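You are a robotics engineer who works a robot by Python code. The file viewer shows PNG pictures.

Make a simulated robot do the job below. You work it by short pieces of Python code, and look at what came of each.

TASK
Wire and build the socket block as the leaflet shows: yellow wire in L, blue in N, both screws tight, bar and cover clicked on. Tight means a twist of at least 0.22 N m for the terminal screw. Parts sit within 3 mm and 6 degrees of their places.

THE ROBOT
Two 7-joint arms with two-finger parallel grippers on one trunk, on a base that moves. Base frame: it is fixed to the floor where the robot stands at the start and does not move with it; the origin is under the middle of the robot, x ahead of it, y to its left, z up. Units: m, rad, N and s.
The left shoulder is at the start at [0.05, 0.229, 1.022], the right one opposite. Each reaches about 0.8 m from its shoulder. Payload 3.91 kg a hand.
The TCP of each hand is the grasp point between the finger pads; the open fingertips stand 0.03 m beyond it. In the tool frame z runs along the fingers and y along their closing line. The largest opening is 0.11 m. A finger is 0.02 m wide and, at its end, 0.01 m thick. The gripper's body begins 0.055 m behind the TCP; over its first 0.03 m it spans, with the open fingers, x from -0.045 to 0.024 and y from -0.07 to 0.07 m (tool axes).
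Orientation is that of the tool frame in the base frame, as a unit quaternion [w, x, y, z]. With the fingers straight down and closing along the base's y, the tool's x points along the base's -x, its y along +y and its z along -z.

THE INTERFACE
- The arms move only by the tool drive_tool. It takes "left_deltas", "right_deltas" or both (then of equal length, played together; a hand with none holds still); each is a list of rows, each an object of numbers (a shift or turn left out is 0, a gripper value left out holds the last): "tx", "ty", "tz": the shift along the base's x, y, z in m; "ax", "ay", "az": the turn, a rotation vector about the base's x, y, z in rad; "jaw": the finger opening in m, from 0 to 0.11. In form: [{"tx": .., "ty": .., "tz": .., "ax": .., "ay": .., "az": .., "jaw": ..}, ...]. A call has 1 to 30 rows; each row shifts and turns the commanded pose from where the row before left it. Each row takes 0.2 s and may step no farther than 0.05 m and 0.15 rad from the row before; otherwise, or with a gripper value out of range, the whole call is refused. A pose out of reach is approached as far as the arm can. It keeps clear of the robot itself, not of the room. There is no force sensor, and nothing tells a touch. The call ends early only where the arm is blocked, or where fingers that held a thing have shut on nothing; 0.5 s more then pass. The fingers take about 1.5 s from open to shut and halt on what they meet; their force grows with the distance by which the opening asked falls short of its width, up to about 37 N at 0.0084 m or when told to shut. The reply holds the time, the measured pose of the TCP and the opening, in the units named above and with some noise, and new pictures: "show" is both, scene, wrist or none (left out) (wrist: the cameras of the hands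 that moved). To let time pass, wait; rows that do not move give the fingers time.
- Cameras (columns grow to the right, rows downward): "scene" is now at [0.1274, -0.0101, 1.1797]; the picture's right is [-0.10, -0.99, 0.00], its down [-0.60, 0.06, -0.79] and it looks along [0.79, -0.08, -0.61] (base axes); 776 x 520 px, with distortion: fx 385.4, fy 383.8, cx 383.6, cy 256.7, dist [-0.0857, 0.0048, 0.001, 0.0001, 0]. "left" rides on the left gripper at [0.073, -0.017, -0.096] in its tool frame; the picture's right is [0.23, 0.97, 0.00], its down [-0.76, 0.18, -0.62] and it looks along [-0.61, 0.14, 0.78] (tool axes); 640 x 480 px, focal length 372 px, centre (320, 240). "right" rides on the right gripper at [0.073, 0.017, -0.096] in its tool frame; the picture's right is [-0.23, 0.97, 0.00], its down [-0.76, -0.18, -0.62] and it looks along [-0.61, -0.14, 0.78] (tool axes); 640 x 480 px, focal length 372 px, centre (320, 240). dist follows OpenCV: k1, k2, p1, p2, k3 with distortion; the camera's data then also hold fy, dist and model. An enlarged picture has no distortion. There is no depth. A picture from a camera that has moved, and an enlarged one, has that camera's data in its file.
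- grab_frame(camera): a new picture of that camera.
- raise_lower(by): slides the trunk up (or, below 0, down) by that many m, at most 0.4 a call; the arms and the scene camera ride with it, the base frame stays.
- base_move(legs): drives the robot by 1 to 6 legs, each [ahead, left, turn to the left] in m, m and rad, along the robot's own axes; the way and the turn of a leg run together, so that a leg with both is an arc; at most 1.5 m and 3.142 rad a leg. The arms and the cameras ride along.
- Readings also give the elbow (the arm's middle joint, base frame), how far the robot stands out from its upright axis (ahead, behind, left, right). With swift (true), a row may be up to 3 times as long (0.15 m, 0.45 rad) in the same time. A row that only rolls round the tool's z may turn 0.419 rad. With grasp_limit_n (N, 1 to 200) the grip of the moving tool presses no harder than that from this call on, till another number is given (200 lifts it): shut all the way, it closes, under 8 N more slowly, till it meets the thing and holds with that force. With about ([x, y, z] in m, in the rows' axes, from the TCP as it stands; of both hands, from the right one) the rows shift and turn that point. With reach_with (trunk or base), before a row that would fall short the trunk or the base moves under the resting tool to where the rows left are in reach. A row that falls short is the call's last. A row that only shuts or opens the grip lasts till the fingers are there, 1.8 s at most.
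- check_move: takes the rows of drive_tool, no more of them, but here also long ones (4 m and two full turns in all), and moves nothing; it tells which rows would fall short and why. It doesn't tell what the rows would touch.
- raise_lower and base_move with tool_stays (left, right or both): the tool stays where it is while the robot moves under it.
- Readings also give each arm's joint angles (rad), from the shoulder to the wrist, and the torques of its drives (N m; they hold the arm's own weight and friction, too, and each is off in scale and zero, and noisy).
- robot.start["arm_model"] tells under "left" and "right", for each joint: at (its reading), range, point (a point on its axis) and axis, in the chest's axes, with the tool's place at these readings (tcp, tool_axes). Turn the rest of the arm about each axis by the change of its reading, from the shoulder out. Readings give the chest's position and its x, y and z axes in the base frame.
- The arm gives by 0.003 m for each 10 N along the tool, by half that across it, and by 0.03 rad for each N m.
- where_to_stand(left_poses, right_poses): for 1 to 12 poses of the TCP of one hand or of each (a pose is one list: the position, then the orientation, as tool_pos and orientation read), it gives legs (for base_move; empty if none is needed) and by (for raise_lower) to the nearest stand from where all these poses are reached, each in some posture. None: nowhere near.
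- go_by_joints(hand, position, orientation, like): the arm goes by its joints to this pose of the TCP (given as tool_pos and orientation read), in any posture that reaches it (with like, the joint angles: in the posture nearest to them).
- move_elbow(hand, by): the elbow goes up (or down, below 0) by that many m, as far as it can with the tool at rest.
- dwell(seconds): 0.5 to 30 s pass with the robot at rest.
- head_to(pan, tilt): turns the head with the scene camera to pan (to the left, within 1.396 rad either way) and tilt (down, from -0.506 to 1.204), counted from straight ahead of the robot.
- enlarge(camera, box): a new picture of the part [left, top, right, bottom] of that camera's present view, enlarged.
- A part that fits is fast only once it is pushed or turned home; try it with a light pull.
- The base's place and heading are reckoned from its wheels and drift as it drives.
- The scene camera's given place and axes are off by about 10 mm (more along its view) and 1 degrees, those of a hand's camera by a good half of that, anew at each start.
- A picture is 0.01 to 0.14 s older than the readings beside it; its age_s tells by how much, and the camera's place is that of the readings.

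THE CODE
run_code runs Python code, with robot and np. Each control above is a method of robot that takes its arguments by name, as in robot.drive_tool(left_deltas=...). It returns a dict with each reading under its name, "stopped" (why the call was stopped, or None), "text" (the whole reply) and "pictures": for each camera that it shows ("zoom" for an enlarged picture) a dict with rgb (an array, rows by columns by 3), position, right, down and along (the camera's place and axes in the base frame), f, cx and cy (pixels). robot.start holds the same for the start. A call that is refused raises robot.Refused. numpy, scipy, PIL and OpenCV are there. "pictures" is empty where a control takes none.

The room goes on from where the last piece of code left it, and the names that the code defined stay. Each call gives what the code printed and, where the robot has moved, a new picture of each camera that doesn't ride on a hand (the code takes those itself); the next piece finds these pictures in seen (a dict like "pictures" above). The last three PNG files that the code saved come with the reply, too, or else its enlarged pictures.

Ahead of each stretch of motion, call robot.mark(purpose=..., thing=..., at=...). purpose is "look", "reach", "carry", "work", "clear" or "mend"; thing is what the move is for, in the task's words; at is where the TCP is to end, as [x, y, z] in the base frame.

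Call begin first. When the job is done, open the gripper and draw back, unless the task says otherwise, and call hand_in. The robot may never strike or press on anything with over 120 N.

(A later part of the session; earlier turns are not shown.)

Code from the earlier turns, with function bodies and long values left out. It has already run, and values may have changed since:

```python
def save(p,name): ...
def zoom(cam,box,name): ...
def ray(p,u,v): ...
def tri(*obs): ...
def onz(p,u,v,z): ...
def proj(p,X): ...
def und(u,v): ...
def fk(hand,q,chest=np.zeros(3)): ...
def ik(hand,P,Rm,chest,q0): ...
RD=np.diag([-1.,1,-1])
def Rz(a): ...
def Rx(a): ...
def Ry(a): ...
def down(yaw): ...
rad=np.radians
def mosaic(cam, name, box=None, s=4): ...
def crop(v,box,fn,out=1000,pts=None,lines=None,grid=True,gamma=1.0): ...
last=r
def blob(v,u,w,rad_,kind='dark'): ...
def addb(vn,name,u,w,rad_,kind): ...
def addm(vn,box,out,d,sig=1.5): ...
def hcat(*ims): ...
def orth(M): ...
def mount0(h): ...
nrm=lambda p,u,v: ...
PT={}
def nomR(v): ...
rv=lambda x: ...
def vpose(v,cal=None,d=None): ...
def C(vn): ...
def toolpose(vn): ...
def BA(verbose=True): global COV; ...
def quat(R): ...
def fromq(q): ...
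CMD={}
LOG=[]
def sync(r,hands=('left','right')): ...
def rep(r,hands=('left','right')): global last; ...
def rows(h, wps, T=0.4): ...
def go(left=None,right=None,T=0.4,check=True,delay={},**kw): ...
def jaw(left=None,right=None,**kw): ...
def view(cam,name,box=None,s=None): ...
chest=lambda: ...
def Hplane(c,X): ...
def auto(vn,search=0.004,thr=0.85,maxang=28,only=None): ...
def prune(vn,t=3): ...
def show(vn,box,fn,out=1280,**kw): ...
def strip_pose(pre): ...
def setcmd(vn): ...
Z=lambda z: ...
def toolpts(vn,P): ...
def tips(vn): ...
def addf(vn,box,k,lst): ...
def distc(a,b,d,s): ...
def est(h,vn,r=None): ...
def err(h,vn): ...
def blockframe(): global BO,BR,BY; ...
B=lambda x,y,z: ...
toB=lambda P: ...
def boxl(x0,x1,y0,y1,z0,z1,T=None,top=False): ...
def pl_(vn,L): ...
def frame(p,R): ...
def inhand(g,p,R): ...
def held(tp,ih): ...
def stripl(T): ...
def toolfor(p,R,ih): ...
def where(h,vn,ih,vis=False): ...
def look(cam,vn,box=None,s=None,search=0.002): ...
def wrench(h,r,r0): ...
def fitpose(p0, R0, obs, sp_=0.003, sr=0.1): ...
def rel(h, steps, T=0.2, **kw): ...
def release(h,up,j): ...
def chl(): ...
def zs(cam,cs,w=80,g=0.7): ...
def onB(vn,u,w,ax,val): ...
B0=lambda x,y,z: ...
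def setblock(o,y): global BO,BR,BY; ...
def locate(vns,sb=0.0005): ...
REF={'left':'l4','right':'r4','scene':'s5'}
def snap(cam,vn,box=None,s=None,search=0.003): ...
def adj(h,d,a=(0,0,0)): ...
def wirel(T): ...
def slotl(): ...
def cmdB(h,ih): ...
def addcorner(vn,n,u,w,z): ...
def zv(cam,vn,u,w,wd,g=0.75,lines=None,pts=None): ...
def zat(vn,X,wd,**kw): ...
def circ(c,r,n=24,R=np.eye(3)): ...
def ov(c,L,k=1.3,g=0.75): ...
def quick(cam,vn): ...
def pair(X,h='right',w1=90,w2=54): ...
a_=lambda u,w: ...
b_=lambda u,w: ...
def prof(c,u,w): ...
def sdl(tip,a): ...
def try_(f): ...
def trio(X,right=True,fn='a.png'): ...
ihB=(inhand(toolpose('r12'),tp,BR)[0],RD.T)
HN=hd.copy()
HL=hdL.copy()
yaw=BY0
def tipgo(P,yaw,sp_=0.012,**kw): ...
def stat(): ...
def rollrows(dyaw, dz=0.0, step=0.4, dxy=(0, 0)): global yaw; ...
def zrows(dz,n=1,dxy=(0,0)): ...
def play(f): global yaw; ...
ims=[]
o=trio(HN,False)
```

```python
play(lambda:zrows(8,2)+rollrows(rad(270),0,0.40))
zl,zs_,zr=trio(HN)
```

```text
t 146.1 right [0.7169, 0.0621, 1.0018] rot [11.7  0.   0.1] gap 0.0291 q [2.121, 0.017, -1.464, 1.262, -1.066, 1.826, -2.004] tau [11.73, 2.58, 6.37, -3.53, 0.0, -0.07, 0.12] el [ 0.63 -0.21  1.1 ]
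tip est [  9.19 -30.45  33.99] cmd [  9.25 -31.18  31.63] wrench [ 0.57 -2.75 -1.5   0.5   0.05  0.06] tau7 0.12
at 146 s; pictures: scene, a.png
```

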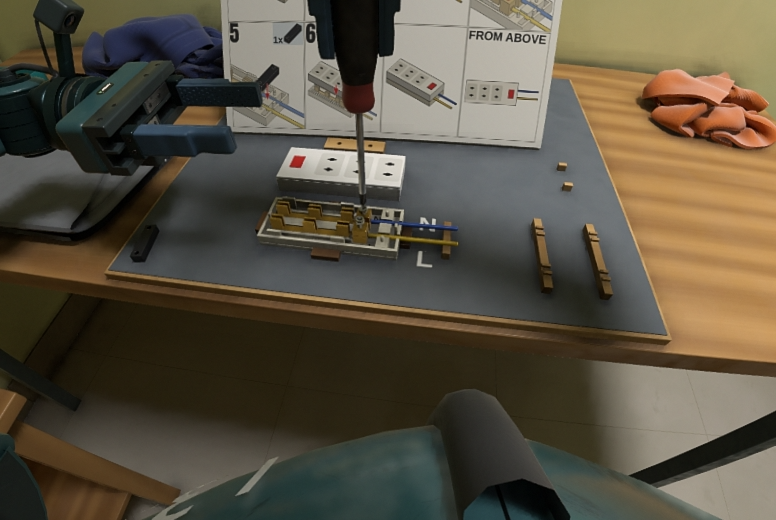

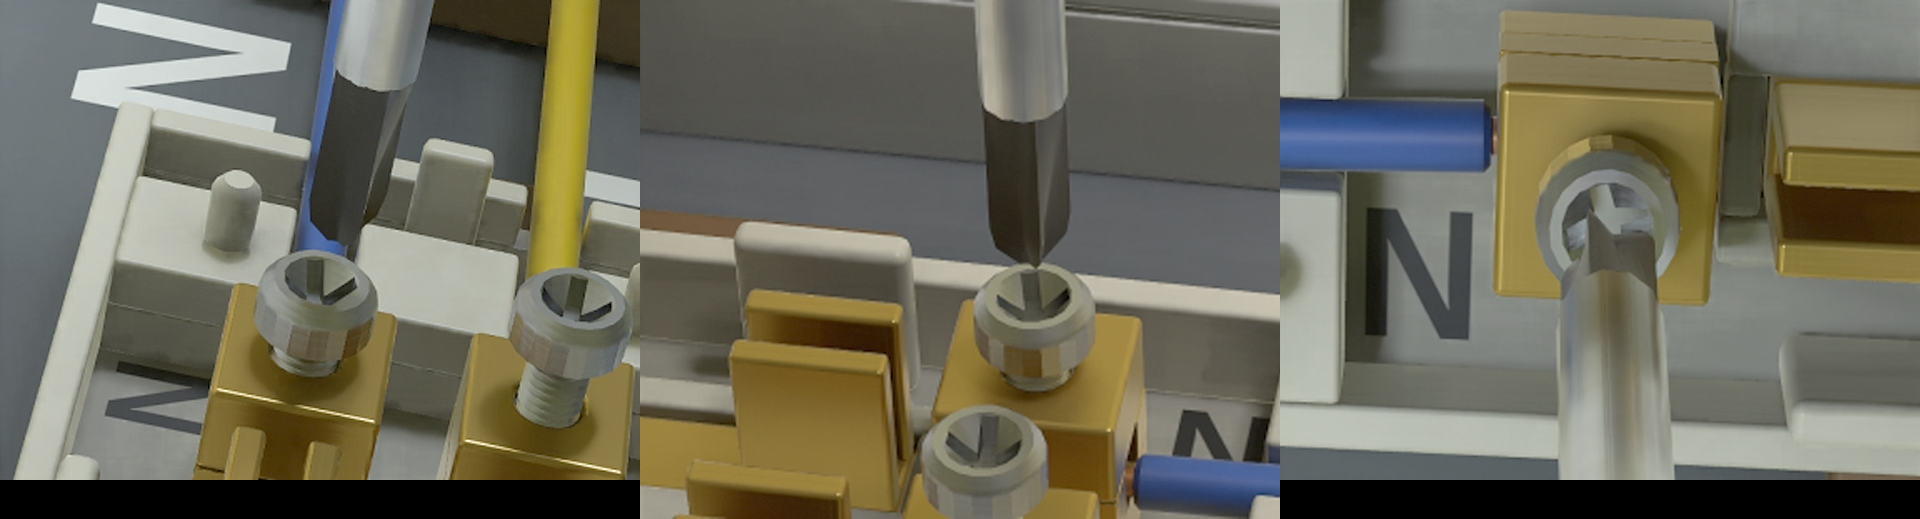

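```python
tp,e=tri((zl,341,247),(zs_,396,264));hd,e2=tri((zl,321,279),(zs_,395,295));hdL,e3=tri((zl,577,296),(zs_,344,439))
print(toB(tp),e,toB(hd),e2,toB(hdL),e3,last['chest position'])
for r in LOG[-12:]:
    p,R,_,_=fk('right',r['right_joint angles']);print(r['t'],(p*1000).round(1),r['chest position'],r['right_tool_pos'])
```

```text
[  8.78 -31.02  33.63] [0.0002, 0.0002] [  9.52 -30.85  30.15] [0.0001, 0.0001] [ -9.39 -30.62  33.53] [0.0001, 0.0001] [0.3215, -0.0002, 0.9417]
105.3 [396.3  60.7  62.8] [0.3211, -0.0002, 0.9421] [0.7168, 0.0625, 1.0046]
106.9 [395.6  60.9  55.8] [0.3207, -0.0003, 0.9422] [0.717, 0.062, 0.9988]
109.9 [396.4  62.7  54.7] [0.3209, -0.0003, 0.9419] [0.7169, 0.0635, 0.998]
113.2 [396.1  62.2  60.9] [0.321, -0.0002, 0.9421] [0.7164, 0.0633, 1.0042]
116.7 [396.5  62.5  55.1] [0.3204, 0.0, 0.9415] [0.7174, 0.0628, 0.9954]
123.0 [396.9  62.2  54.2] [0.3204, 0.0, 0.9418] [0.7179, 0.0632, 0.9964]
129.2 [395.9  62.6  52.9] [0.321, -0.0003, 0.9433] [0.7177, 0.0636, 0.9959]
135.4 [395.9  63.2  53.2] [0.3208, -0.0004, 0.9429] [0.7168, 0.0643, 0.9952]
140.1 [394.8  62.2  52.7] [0.3209, -0.0005, 0.943] [0.715, 0.0623, 0.9949]
141.4 [394.9  63.4  53.7] [0.3206, 0.0001, 0.9411] [0.7152, 0.0651, 0.9947]
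142.8 [395.8  61.7  53.5] [0.3215, -0.0002, 0.9418] [0.7169, 0.062, 0.996]
146.1 [395.8  62.1  59.5] [0.3215, -0.0002, 0.9417] [0.7169, 0.0621, 1.0018]
at 146 s; pictures: none, as the robot has not moved
```

```python
adj('right',(0,0,1.5));r0=last
play(lambda:zrows(-12,4,(0.2,0))+rollrows(-rad(60),0,0.36))
o=trio(HN,False);ims=[o[0]['im']]
while last['right_joint torques'][6]<0.17 and np.degrees(yaw)>-240:
    play(lambda:rollrows(-rad(52.5),-0.3,0.36))
print(np.degrees(yaw));o=trio(HN,False);save(hcat(*ims,o[0]['im'],o[1]['im'][:,136:]),'a.png')
```

```text
t 147.8 right [0.7164, 0.0611, 0.9941] rot [-47.8  -0.1   0.2] gap 0.0291 q [2.215, 0.031, -1.62, 1.292, -0.942, 1.714, -1.016] tau [9.29, 1.98, 4.0, -3.07, -0.17, 0.26, 0.11] el [ 0.62 -0.22  1.13]
tip est [  7.88 -31.21  27.33] cmd [  9.45 -31.18  21.13] wrench [-3.4  -0.49  5.43  0.46 -0.57 -0.01] tau7 0.11
t 148.9 right [0.716, 0.0616, 0.994] rot [-100.4   -0.1    0.1] gap 0.0291 q [2.323, 0.016, -1.768, 1.29, -0.803, 1.632, -0.168] tau [8.42, 2.35, 4.67, -3.13, 0.35, -0.11, 0.11] el [ 0.6  -0.21  1.15]
tip est [  7.55 -31.65  27.57] cmd [  9.45 -31.18  20.83] wrench [-3.8  -0.16  5.55 -0.13 -1.04 -0.01] tau7 0.11
t 150.0 right [0.715, 0.0622, 0.9937] rot [-153.     0.1    0.2] gap 0.0291 q [2.454, -0.023, -1.953, 1.288, -0.621, 1.539, 0.646] tau [7.25, 2.06, 3.65, -3.41, 0.34, -0.15, 0.06] el [ 0.57 -0.2   1.18]
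tip est [  8.61 -31.32  26.64] cmd [  9.45 -31.18  20.53] wrench [-9.81 -2.85  5.62  0.32 -2.13 -0.07] tau7 0.06
t 151.0 right [0.7169, 0.0624, 0.9933] rot [154.3   0.1   0.2] gap 0.0291 q [2.58, -0.089, -2.143, 1.286, -0.419, 1.464, 1.435] tau [7.06, 3.2, 2.88, -3.59, 0.09, -0.09, 0.1] el [ 0.55 -0.19  1.19]
tip est [  8.71 -31.07  27.02] cmd [  9.45 -31.18  20.23] wrench [-12.92  -0.41   4.72   0.01  -2.52  -0.03] tau7 0.1
t 152.1 right [0.7173, 0.0622, 0.9932] rot [102.2  -0.    0.4] gap 0.0291 q [2.581, -0.089, -2.147, 1.288, -0.414, 1.461, 2.342] tau [6.49, 3.71, 3.04, -3.8, 0.01, -0.05, 0.11] el [ 0.55 -0.19  1.2 ]
tip est [  7.63 -30.73  26.24] cmd [  9.45 -31.18  19.93] wrench [-14.19  -0.43   4.33   0.08  -2.72  -0.03] tau7 0.11
-257.8636726375365
at 152 s; pictures: scene, a.png
```

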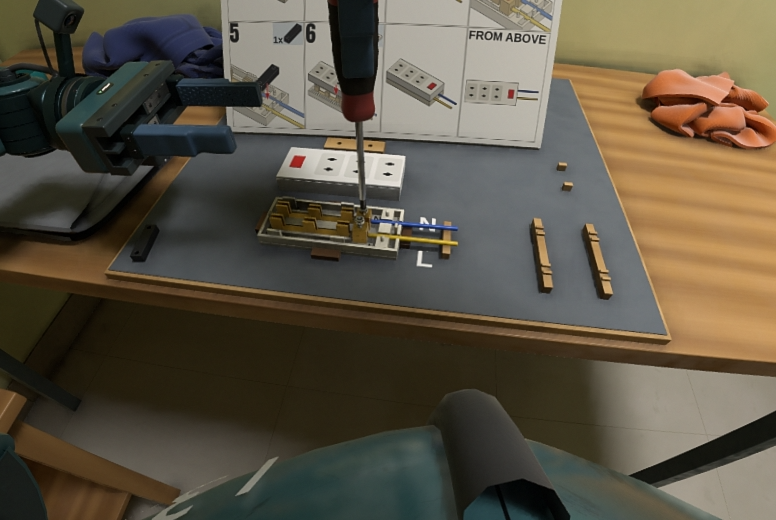

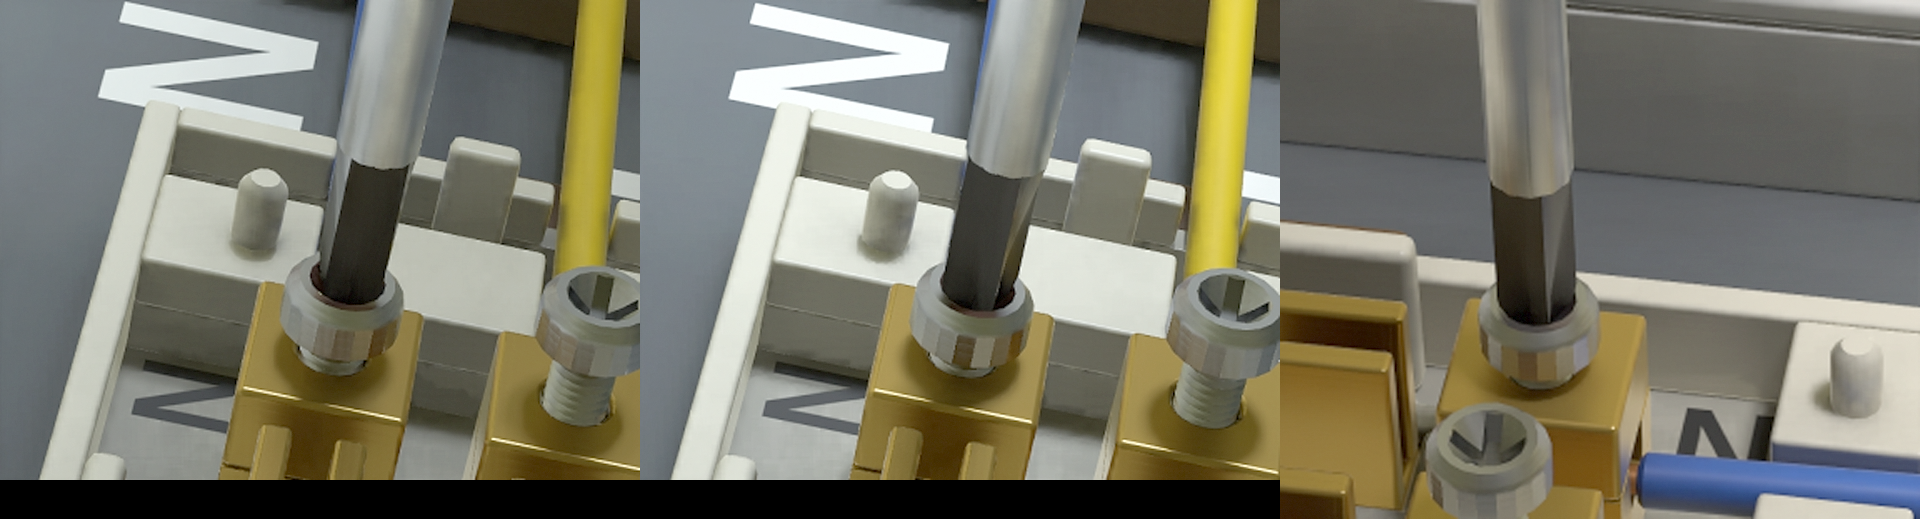

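```python
play(lambda:zrows(10.5,2)+rollrows(rad(270),0,0.40)+zrows(-10.5,3)+rollrows(-rad(45),0,0.40))
while last['right_joint torques'][6]<0.17 and np.degrees(yaw)>-240:
    play(lambda:rollrows(-rad(45),-0.2,0.40))
print(np.degrees(yaw));o=trio(HN,False)
```

```text
t 156.6 right [0.7153, 0.0617, 0.994] rot [-30.3  -0.3   0.1] gap 0.0309 q [2.176, 0.033, -1.564, 1.297, -0.993, 1.747, -1.292] tau [9.16, 3.14, 3.13, -3.89, -0.49, 0.23, 1.33] el [ 0.63 -0.22  1.12]
tip est [  8.27 -31.03  26.66] cmd [  9.45 -31.18  19.93] wrench [-2.46  0.71  6.79  0.22 -0.26  1.21] tau7 1.33
-32.863672637536546
at 157 s; pictures: scene, a.png
```

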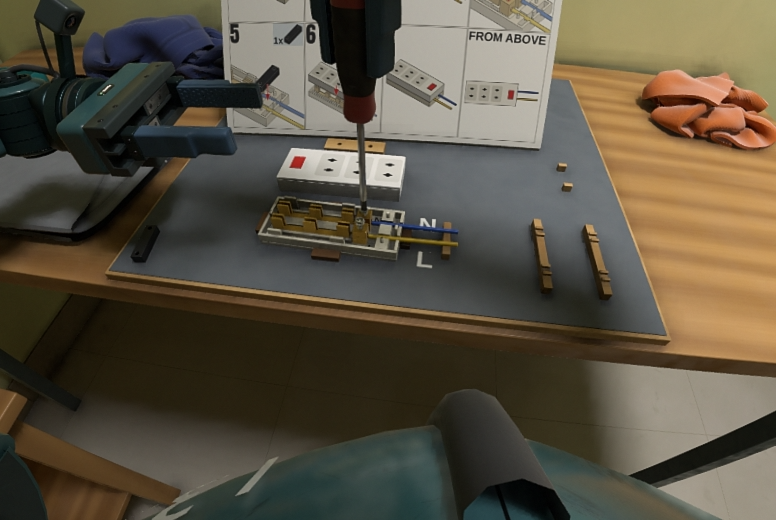

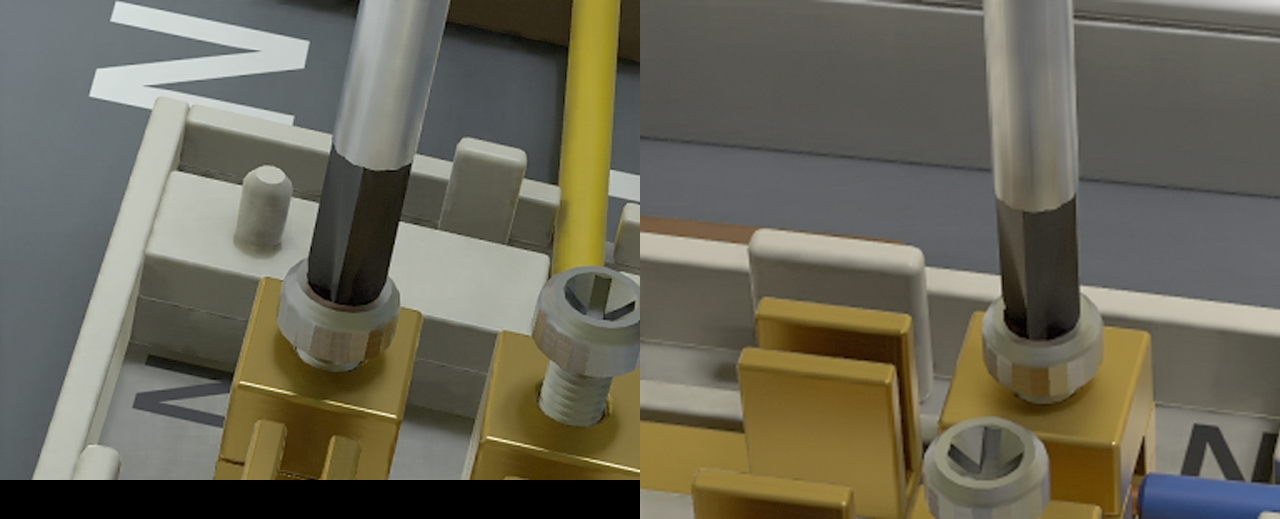

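```python
n=0
while last['right_joint torques'][6]>0.2 and n<6:
    play(lambda:rollrows(rad(6 if last['right_joint torques'][6]>0.5 else 4),0,0.40));n+=1
print(np.degrees(yaw));o=trio(HN)
```

```text
t 157.2 right [0.7164, 0.0622, 0.9936] rot [-27.3  -0.    0.1] gap 0.0309 q [2.166, 0.033, -1.552, 1.293, -1.002, 1.754, -1.344] tau [9.17, 2.16, 4.12, -3.25, -0.5, 0.21, -0.03] el [ 0.63 -0.22  1.12]
tip est [  8.33 -30.35  26.84] cmd [  9.45 -31.18  19.93] wrench [-4.21 -0.44  5.5   0.48 -0.35 -0.15] tau7 -0.03
-26.863672637536542
at 157 s; pictures: scene, a.png
```

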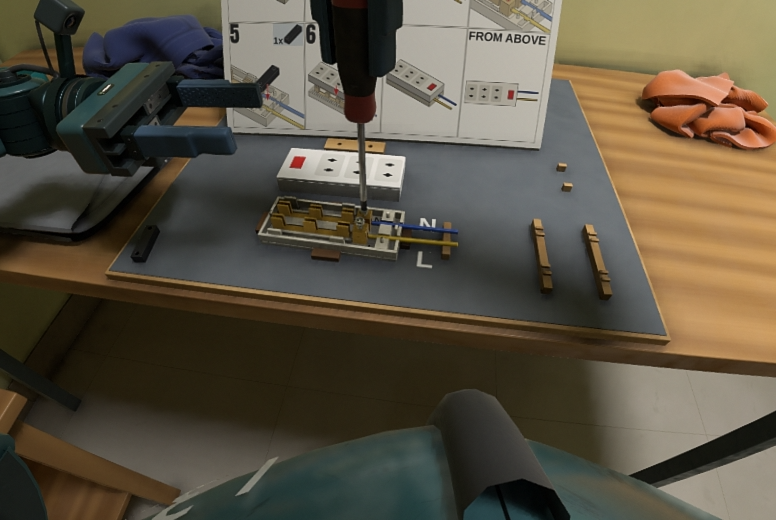

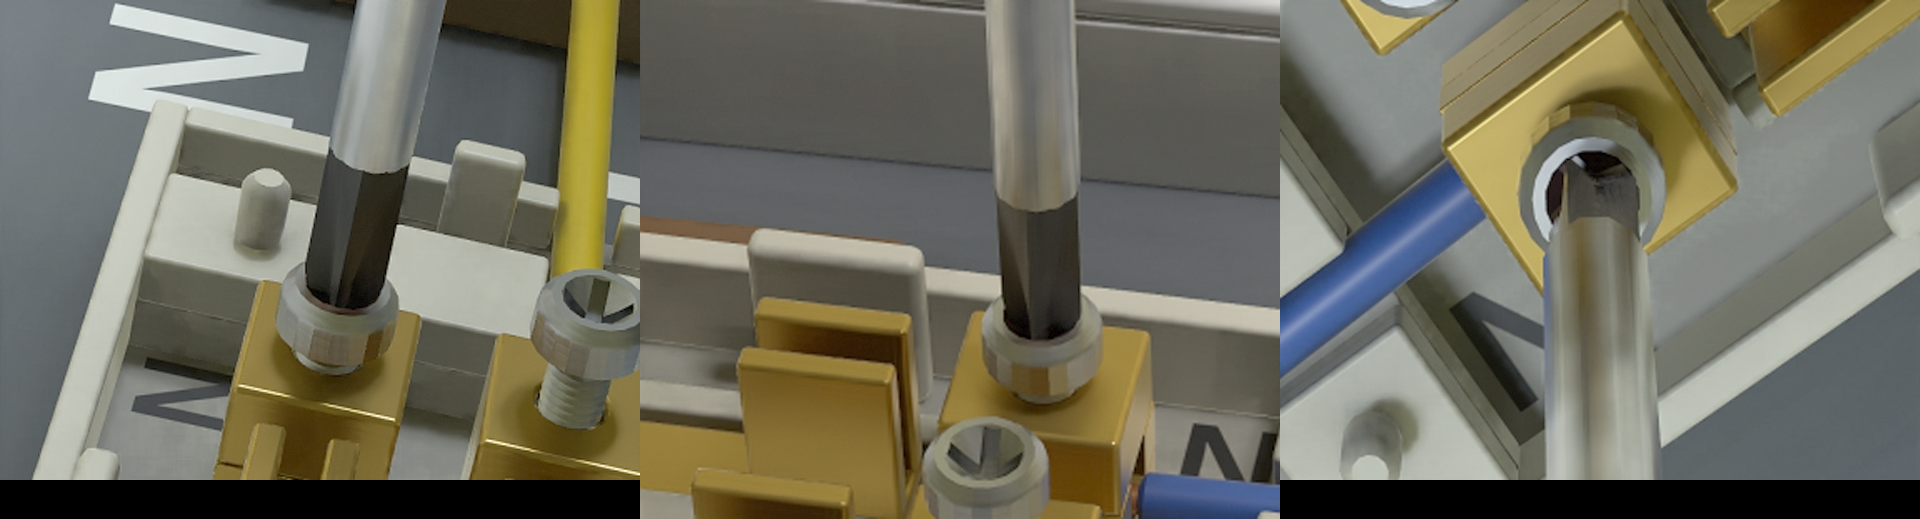

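```python
robot.mark(purpose='carry',thing='screwdriver',at=(HL+Z(0.173)).tolist())
yaw=rad(-20)
p,R=toolfor(HL+BR@[-0.0005,-0.0003,0.0045],Rz(yaw),ihB)
go(right=[(CMD['right'][0]+Z(0.018),None,None,0.03),(p,R,None,0.03)],T=0.2,check=False);r0=last;stat()
zl,zs_,zr=trio(HL+Z(0.002))
```

```text
t 159.2 right [0.6974, 0.0626, 1.0064] rot [-19.9  -0.3  -0.4] gap 0.0307 q [2.201, 0.03, -1.524, 1.316, -0.972, 1.778, -1.426] tau [10.53, 2.92, 6.64, -4.5, -0.14, -0.1, 0.04] el [ 0.62 -0.22  1.13]
tip est [ -7.43 -31.55  41.4 ] cmd [ -9.73 -31.55  37.48] wrench [-0. -0. -0. -0. -0. -0.] tau7 0.04
at 159 s; pictures: scene, a.png
```

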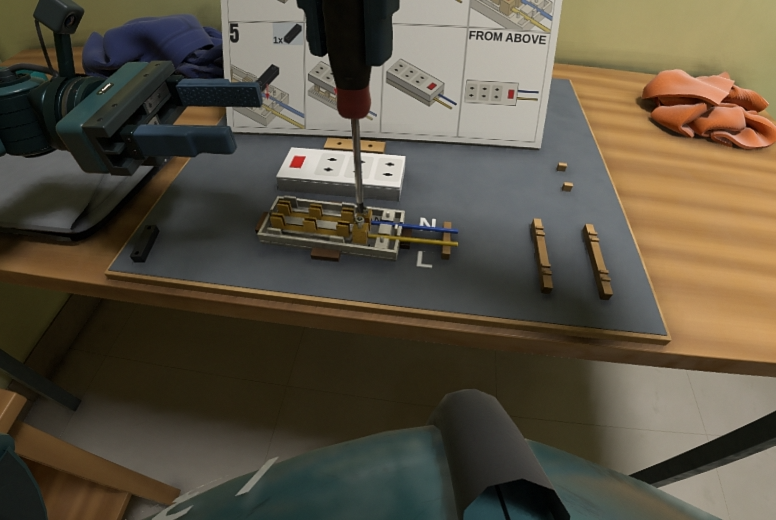

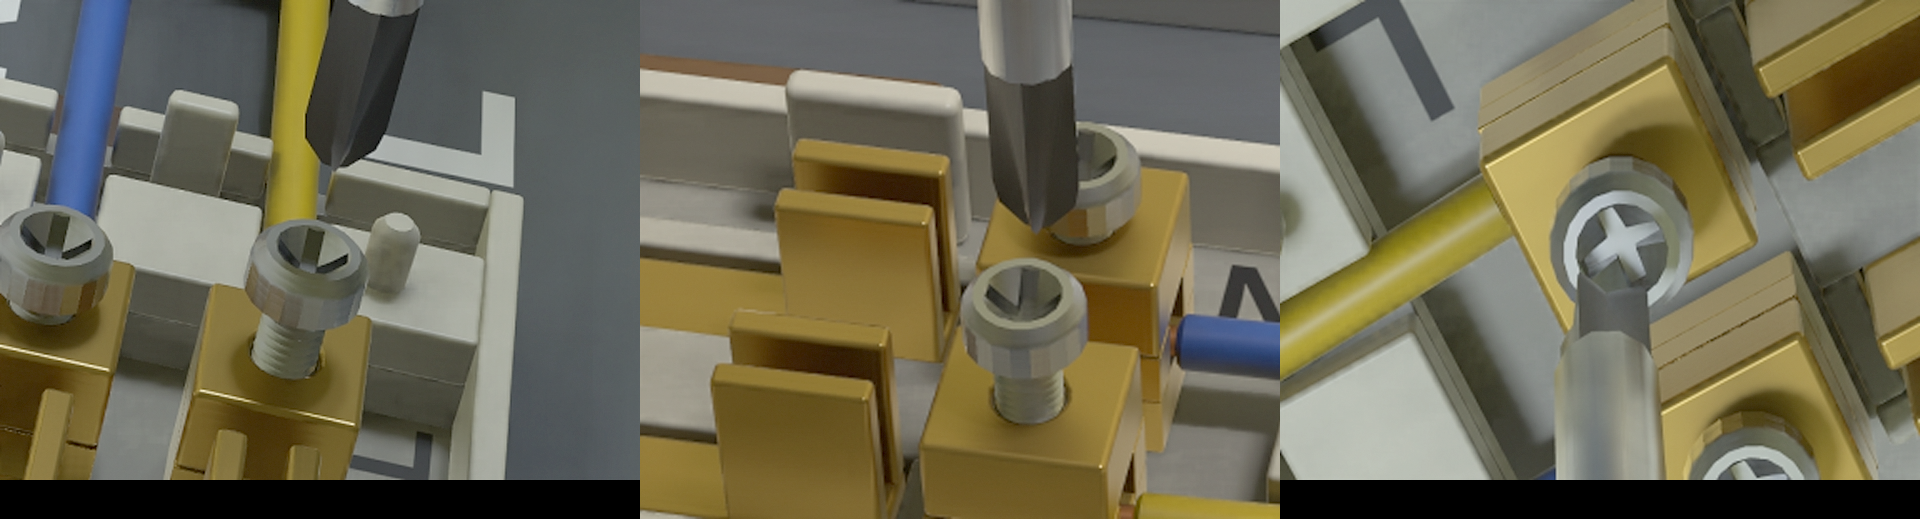

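```python
tp,e=tri((zl,340,163),(zs_,395,227));hd,e2=tri((zl,311,254),(zs_,384,293));hN2,e3=tri((zl,56,233),(zs_,440,155))
print(toB(tp),e,toB(hd),e2,toB(hN2),e3)
snap('right','r13',[160,0,480,240]);locate(['r13'],0.0012);REF['right']='r13'
HL=PT['hL']+Z(0.0106);tp=tp+HL-hd
print(inhand(toolpose('r13'),tp,BR)[0],inhand(toolpose('r13'),onz(zr,325,378,tp[2]+0.0153)+toolpose('r13')[0]-est('right','r12')[0],BR)[0])
ihB=(inhand(toolpose('r13'),tp,BR)[0],RD.T)
def stat():
    a=toB(held(est('right','r13'),ihB)[0]);c=toB(held(CMD['right'],ihB)[0]);print('tip est',a,'cmd',c,'tau7',last['right_joint torques'][6],'yaw',round(np.degrees(yaw),1))
stat();print(toB(HL))
```

```text
[ -9.71 -32.38  40.95] [0.0011, 0.0011] [ -9.1  -30.99  33.37] [0.0008, 0.0008] [  9.75 -31.71  29.75] [0.001, 0.001]
r13 corr [-1.3 -0.  -1.1  0.2  2.3 -0.5] {'c1f': 0.0, 'c1n': 0.3, 'c2n': 0.1, 'N': 0.2, 'Bfr': 0.9, 'Bnr': 0.4, 'pinL': 0.8, 'Hnl': 0.8, 'Hfl': 0.5, 'K1fl': 1.7, 'K1fr': 1.5, 'Rfl': 2.0, 'Rfr': 0.8, 'Rnl': 1.2, 'Rnr': 0.2, 'L': 0.3, 'N1': 0.3, 'N2': 0.1, 'N3': 0.4, 'N4': 0.5, 'L1': 0.4, 'L2': 0.5}
block shift [-0.03  0.08  0.  ] -2.0
[0.0015 0.     0.1754] [0.0002 0.0002 0.1614]
tip est [ -9.94 -32.56  40.53] cmd [-10.32 -32.45  37.84] tau7 0.04 yaw -20.0
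[ -9.38 -31.16  32.95]
at 159 s; pictures: 658_zoom.png, 659_zoom.png, 660_zoom.png
```

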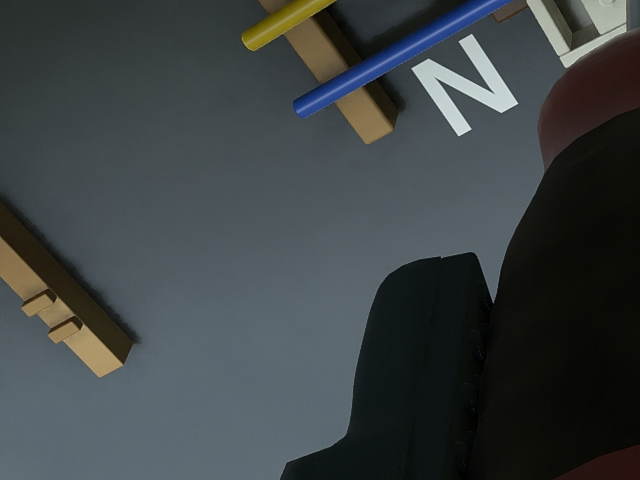

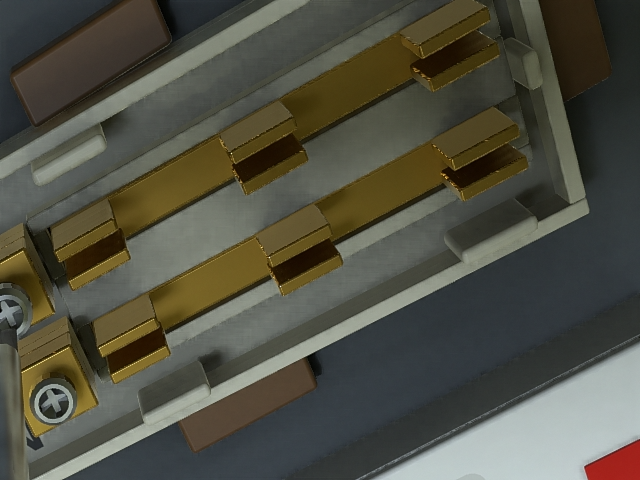

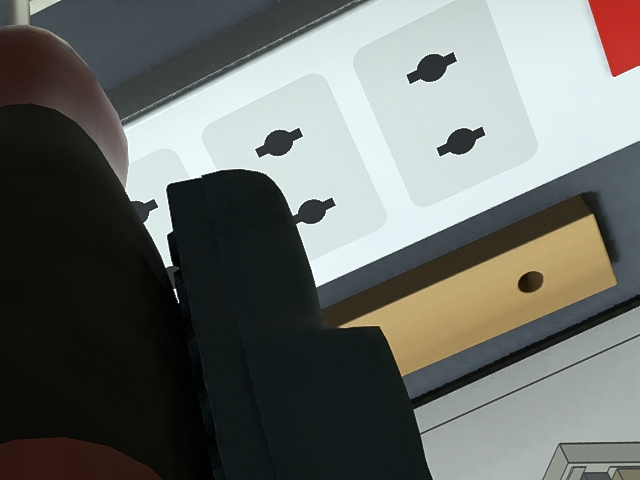

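```python
ihB=(np.array([0.001,0.0001,0.1754]),RD.T)
robot.mark(purpose='work',thing='terminal screw L',at=(HL+Z(0.168)).tolist())
play(lambda:zrows(-5,2,(0.6,1.3))+zrows(-7.4,3))
o=trio(HL);
```

```text
t 160.4 right [0.6983, 0.0644, 0.9974] rot [-20.    0.1  -0.1] gap 0.0307 q [2.182, 0.033, -1.529, 1.335, -0.983, 1.761, -1.417] tau [8.44, 2.68, 4.34, -2.64, -0.4, -0.16, 0.06] el [ 0.63 -0.22  1.12]
tip est [ -9.55 -31.56  30.75] cmd [ -9.21 -31.2   25.47] tau7 0.06 yaw -20.0
at 160 s; pictures: scene, a.png
```

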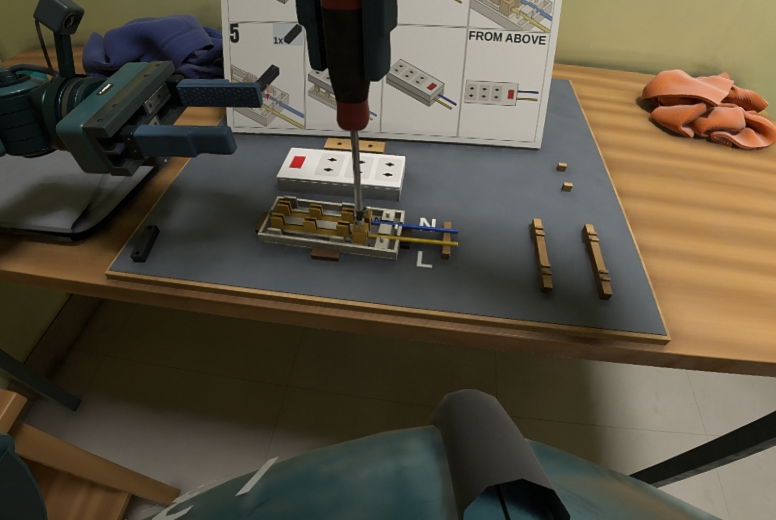

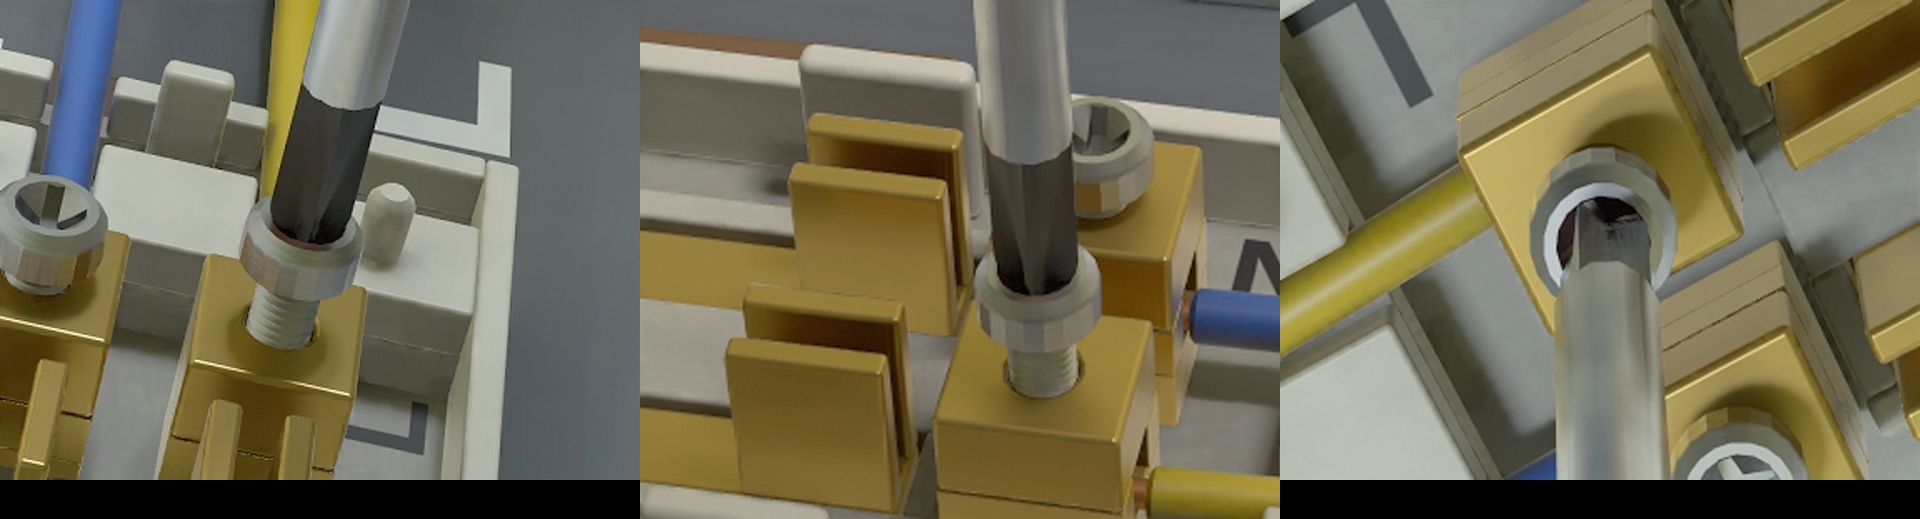

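```python
play(lambda:rollrows(-rad(245),0,0.40));TOT=245
ims=[trio(HL,False)[0]['im']]
for i in range(2):
    if last['right_joint torques'][6]<0.19:
        play(lambda:zrows(8.5,2)+rollrows(rad(270),0,0.40)+zrows(-9.1,3)+rollrows(-rad(270),0,0.40));TOT+=270
o=trio(HL,False);save(hcat(*ims,o[0]['im'],o[1]['im'][:,136:]),'a.png')
```

```text
t 163.1 right [0.6973, 0.0661, 0.997] rot [94.9 -0.2  0.3] gap 0.0307 q [2.644, -0.089, -2.15, 1.351, -0.368, 1.436, 2.485] tau [7.61, 4.55, 2.7, -5.1, -0.05, -0.2, 0.11] el [ 0.53 -0.18  1.21]
tip est [-10.05 -30.99  29.71] cmd [ -9.21 -31.2   25.47] tau7 0.11 yaw -265.0
t 169.3 right [0.6981, 0.0644, 0.9961] rot [95.  -0.2  0.2] gap 0.0307 q [2.618, -0.077, -2.119, 1.347, -0.407, 1.449, 2.508] tau [7.36, 4.16, 3.28, -4.77, -0.12, -0.18, 0.02] el [ 0.53 -0.19  1.2 ]
tip est [ -8.93 -31.44  29.29] cmd [ -9.21 -31.2   24.87] tau7 0.02 yaw -265.0
t 175.4 right [0.698, 0.0652, 0.9963] rot [95.3  0.1  0.1] gap 0.0307 q [2.648, -0.101, -2.168, 1.344, -0.351, 1.435, 2.464] tau [7.65, 4.53, 2.92, -5.01, 0.01, -0.38, 0.09] el [ 0.53 -0.18  1.21]
tip est [ -9.33 -31.12  28.65] cmd [ -9.21 -31.2   24.27] tau7 0.09 yaw -265.0
at 175 s; pictures: scene, a.png
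```

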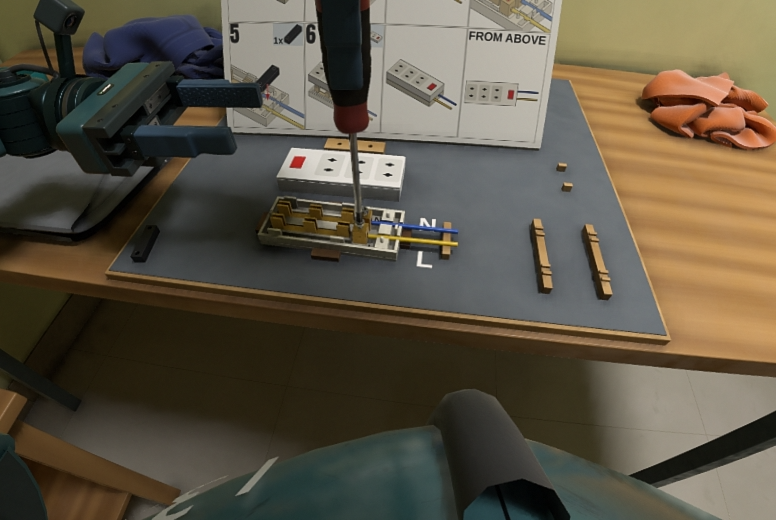

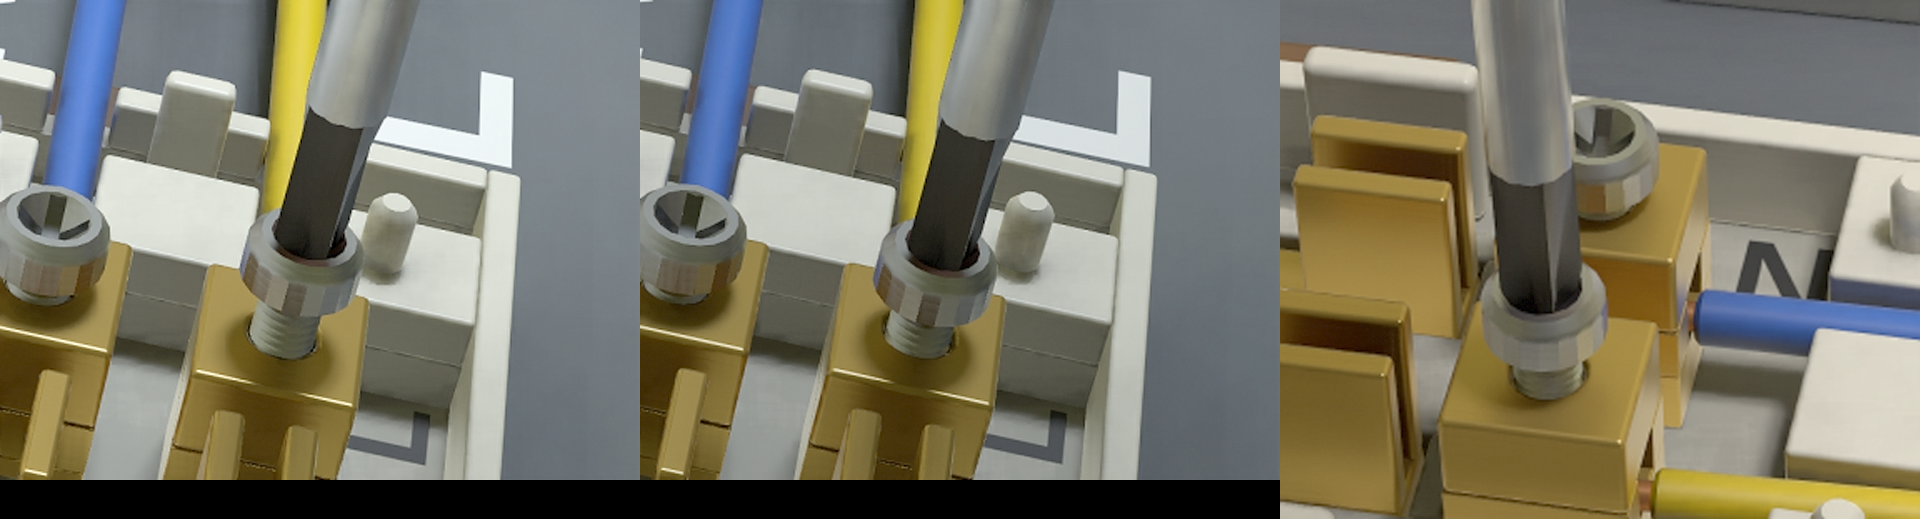

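```python
ims=[]
for i in range(3):
    if last['right_joint torques'][6]<0.19:
        play(lambda:zrows(8.5,2)+rollrows(rad(270),0,0.40)+zrows(-9.1,3)+rollrows(-rad(270),0,0.40));TOT+=270
o=trio(HL,False);print(TOT)
```

```text
t 181.7 right [0.6985, 0.0655, 0.9958] rot [95.1  0.2  0.1] gap 0.0307 q [2.642, -0.103, -2.164, 1.339, -0.354, 1.44, 2.468] tau [6.89, 4.03, 2.62, -5.87, -0.05, -0.27, 0.09] el [ 0.53 -0.18  1.21]
tip est [ -9.86 -30.74  27.61] cmd [ -9.21 -31.2   23.67] tau7 0.09 yaw -265.0
t 188.0 right [0.6975, 0.0664, 0.9943] rot [95.1 -0.3  0.3] gap 0.0307 q [2.649, -0.094, -2.164, 1.356, -0.356, 1.424, 2.47] tau [7.16, 4.37, 2.67, -5.5, 0.02, 0.03, 0.12] el [ 0.53 -0.18  1.21]
tip est [ -9.05 -30.49  27.43] cmd [ -9.21 -31.2   23.07] tau7 0.12 yaw -265.0
t 194.3 right [0.6974, 0.0646, 0.9949] rot [94.9 -0.1  0.5] gap 0.0306 q [2.646, -0.094, -2.164, 1.354, -0.356, 1.426, 2.473] tau [6.96, 4.26, 2.42, -4.31, -0.12, -0.19, 0.13] el [ 0.53 -0.18  1.21]
tip est [ -9.4  -30.77  26.82] cmd [ -9.21 -31.2   22.47] tau7 0.13 yaw -265.0
1595
at 194 s; pictures: scene, a.png
```

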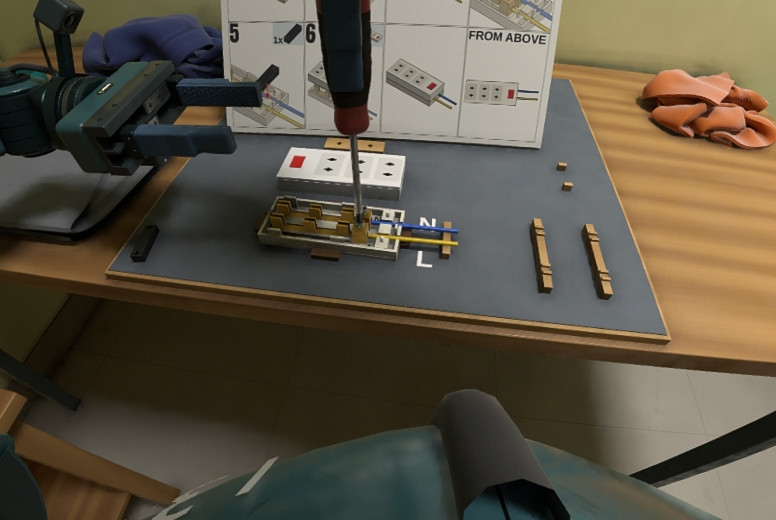

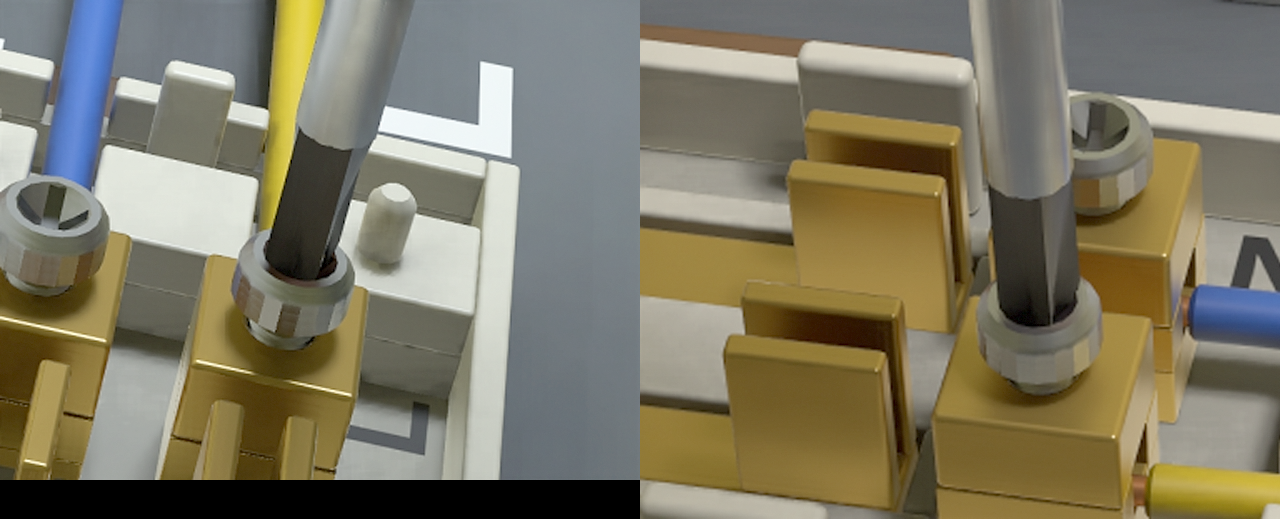

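```python
def play(f,**kw):
    global yaw
    keep=[np.copy(a) for a in CMD['right']],yaw
    try: r=robot.drive_tool(right_deltas=f(),**kw)
    except robot.Refused as e:
        CMD['right'],yaw=keep;print('refused',e);raise
    rep(r,['right']);stat()
    if r['stopped']: raise RuntimeError('stopped')
t7=lambda:last['right_joint torques'][6]
play(lambda:zrows(8.5,2)+rollrows(rad(270),0,0.40)+zrows(-9.3,3)+rollrows(-rad(245),0,0.40),grasp_limit_n=20);TOT+=245
if t7()<0.2:
    play(lambda:zrows(8.7,2)+rollrows(rad(270),0,0.40)+zrows(-10,3)+rollrows(-rad(40),0,0.40));TOT+=40
n=0
while t7()<0.3 and n<6:
    play(lambda:rollrows(-rad(8),0,0.40));TOT+=8;n+=1
o=trio(HL);print(TOT)
```

```text
t 200.4 right [0.6962, 0.0653, 0.9931] rot [120.9  -0.2   0.3] gap 0.0334 q [2.623, -0.079, -2.126, 1.361, -0.398, 1.435, 2.056] tau [7.51, 4.37, 2.37, -5.26, 0.03, -0.11, 0.48] el [ 0.53 -0.18  1.2 ]
tip est [-10.66 -31.01  25.4 ] cmd [ -9.21 -31.2   21.67] tau7 0.48 yaw -240.0
1840
at 200 s; pictures: scene, a.png
```

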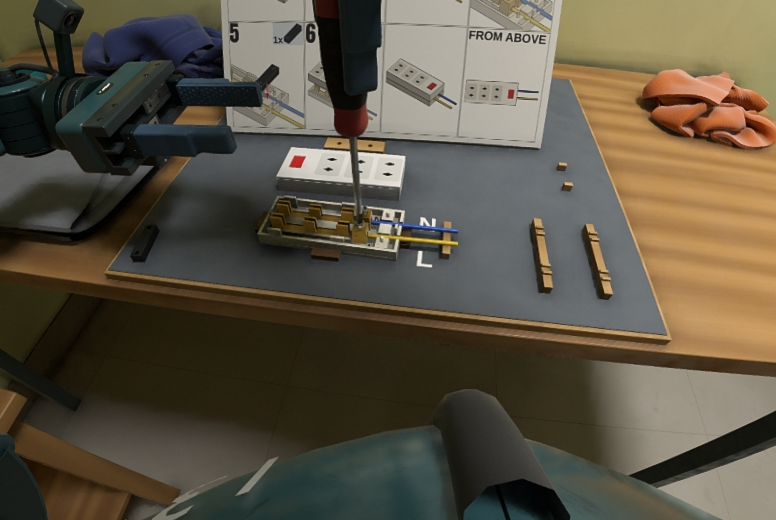

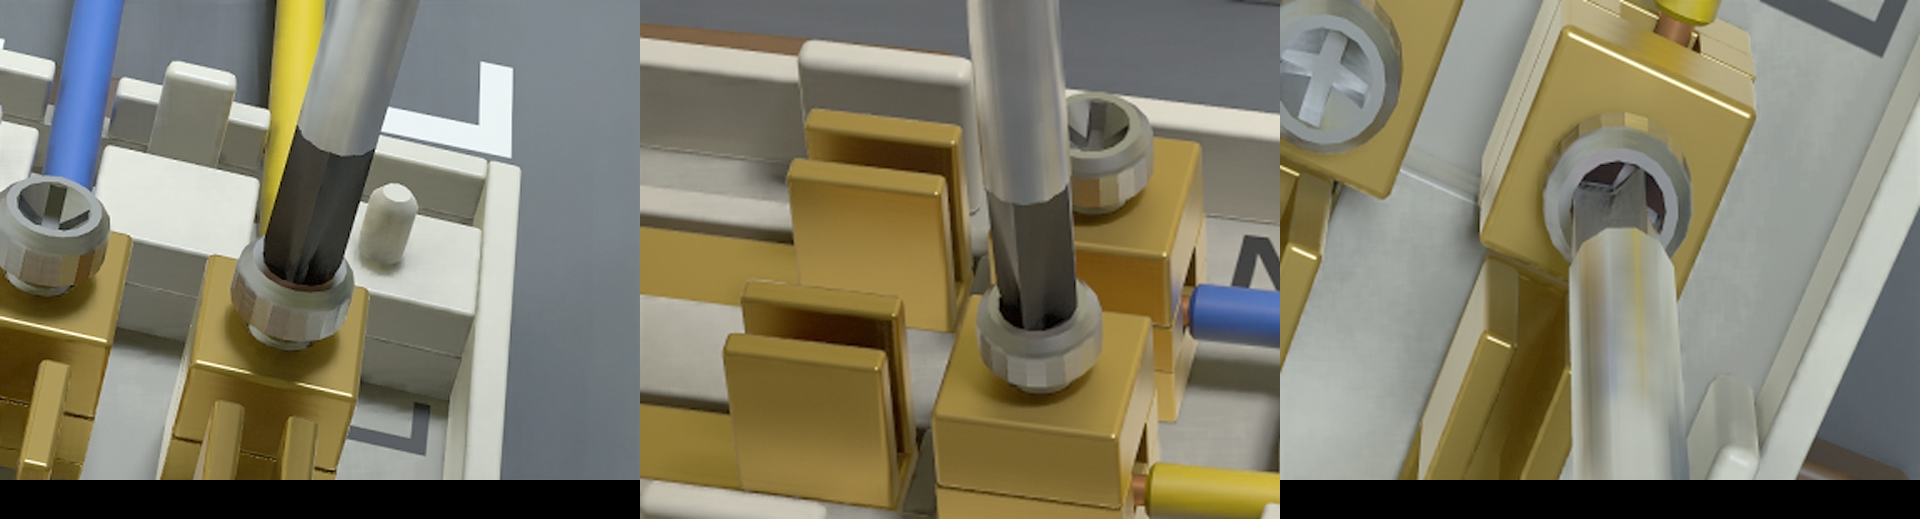

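```python
print([robot.dwell(seconds=0.5)['right_joint torques'][6] for i in range(3)])
robot.mark(purpose='clear',thing='terminal screw L',at=(HL+Z(0.185)).tolist())
play(lambda:rollrows(rad(2.5),0,0.40)+zrows(20,4))
print([robot.dwell(seconds=0.5)['right_joint torques'][6] for i in range(2)])
o=trio((HL+HN)/2)
save(zs('right',[(320,240)],240,0.5),'b.png')
```

```text
[0.43, 0.49, 0.44]
t 203.2 right [0.695, 0.0649, 1.0107] rot [122.4  -0.    0.3] gap 0.0333 q [2.628, -0.073, -2.108, 1.316, -0.398, 1.487, 2.026] tau [8.94, 5.87, 3.74, -6.63, -0.07, 0.02, 0.05] el [ 0.53 -0.19  1.21]
tip est [-10.55 -31.19  43.16] cmd [ -9.21 -31.2   41.67] tau7 0.05 yaw -237.5
[0.06, 0.08]
at 204 s; pictures: scene, a.png, b.png
```

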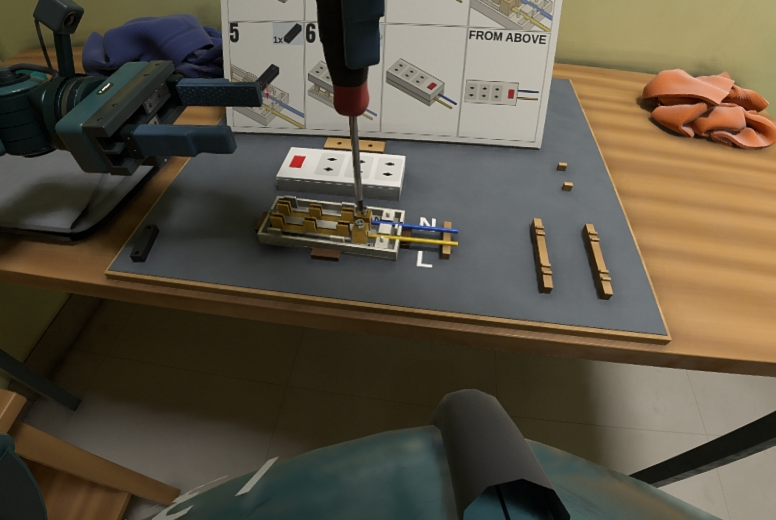

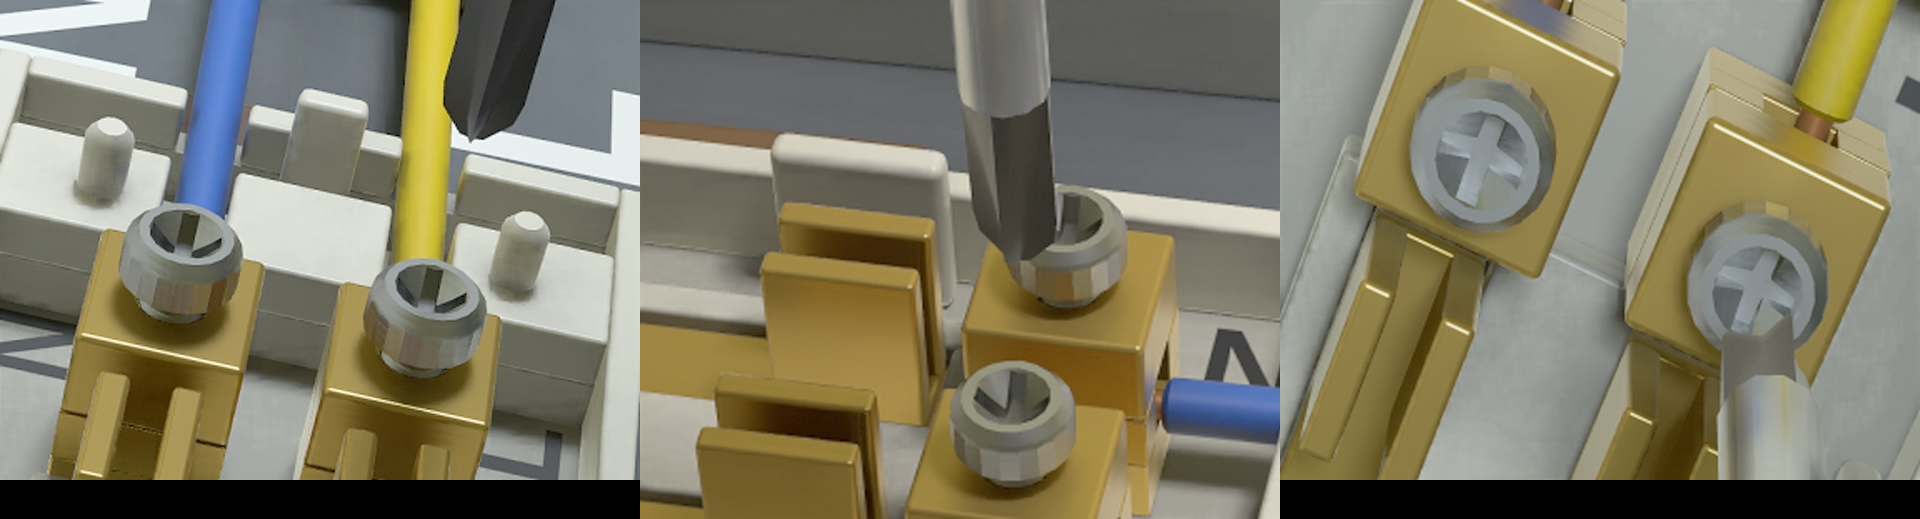

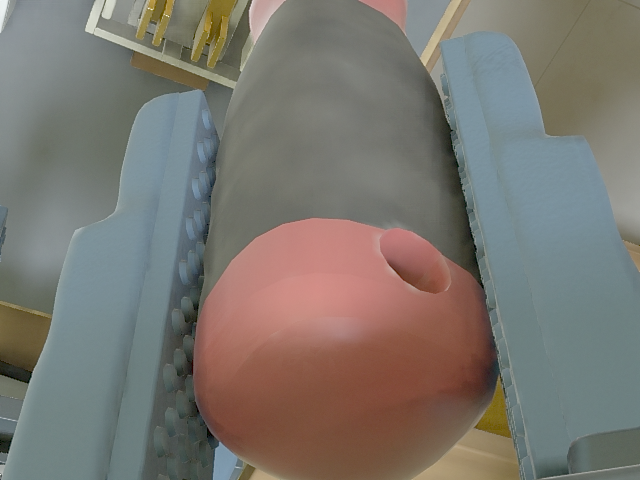

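```python
import os,glob
fs=sorted(glob.glob('*_zoom.png'),key=lambda s:int(s.split('_')[0]));print(len(fs),[f for f in sorted(os.listdir('.')) if f[:2] in('63','64','65')])
```

```text
0 []
at 204 s; pictures: none, as the robot has not moved
```

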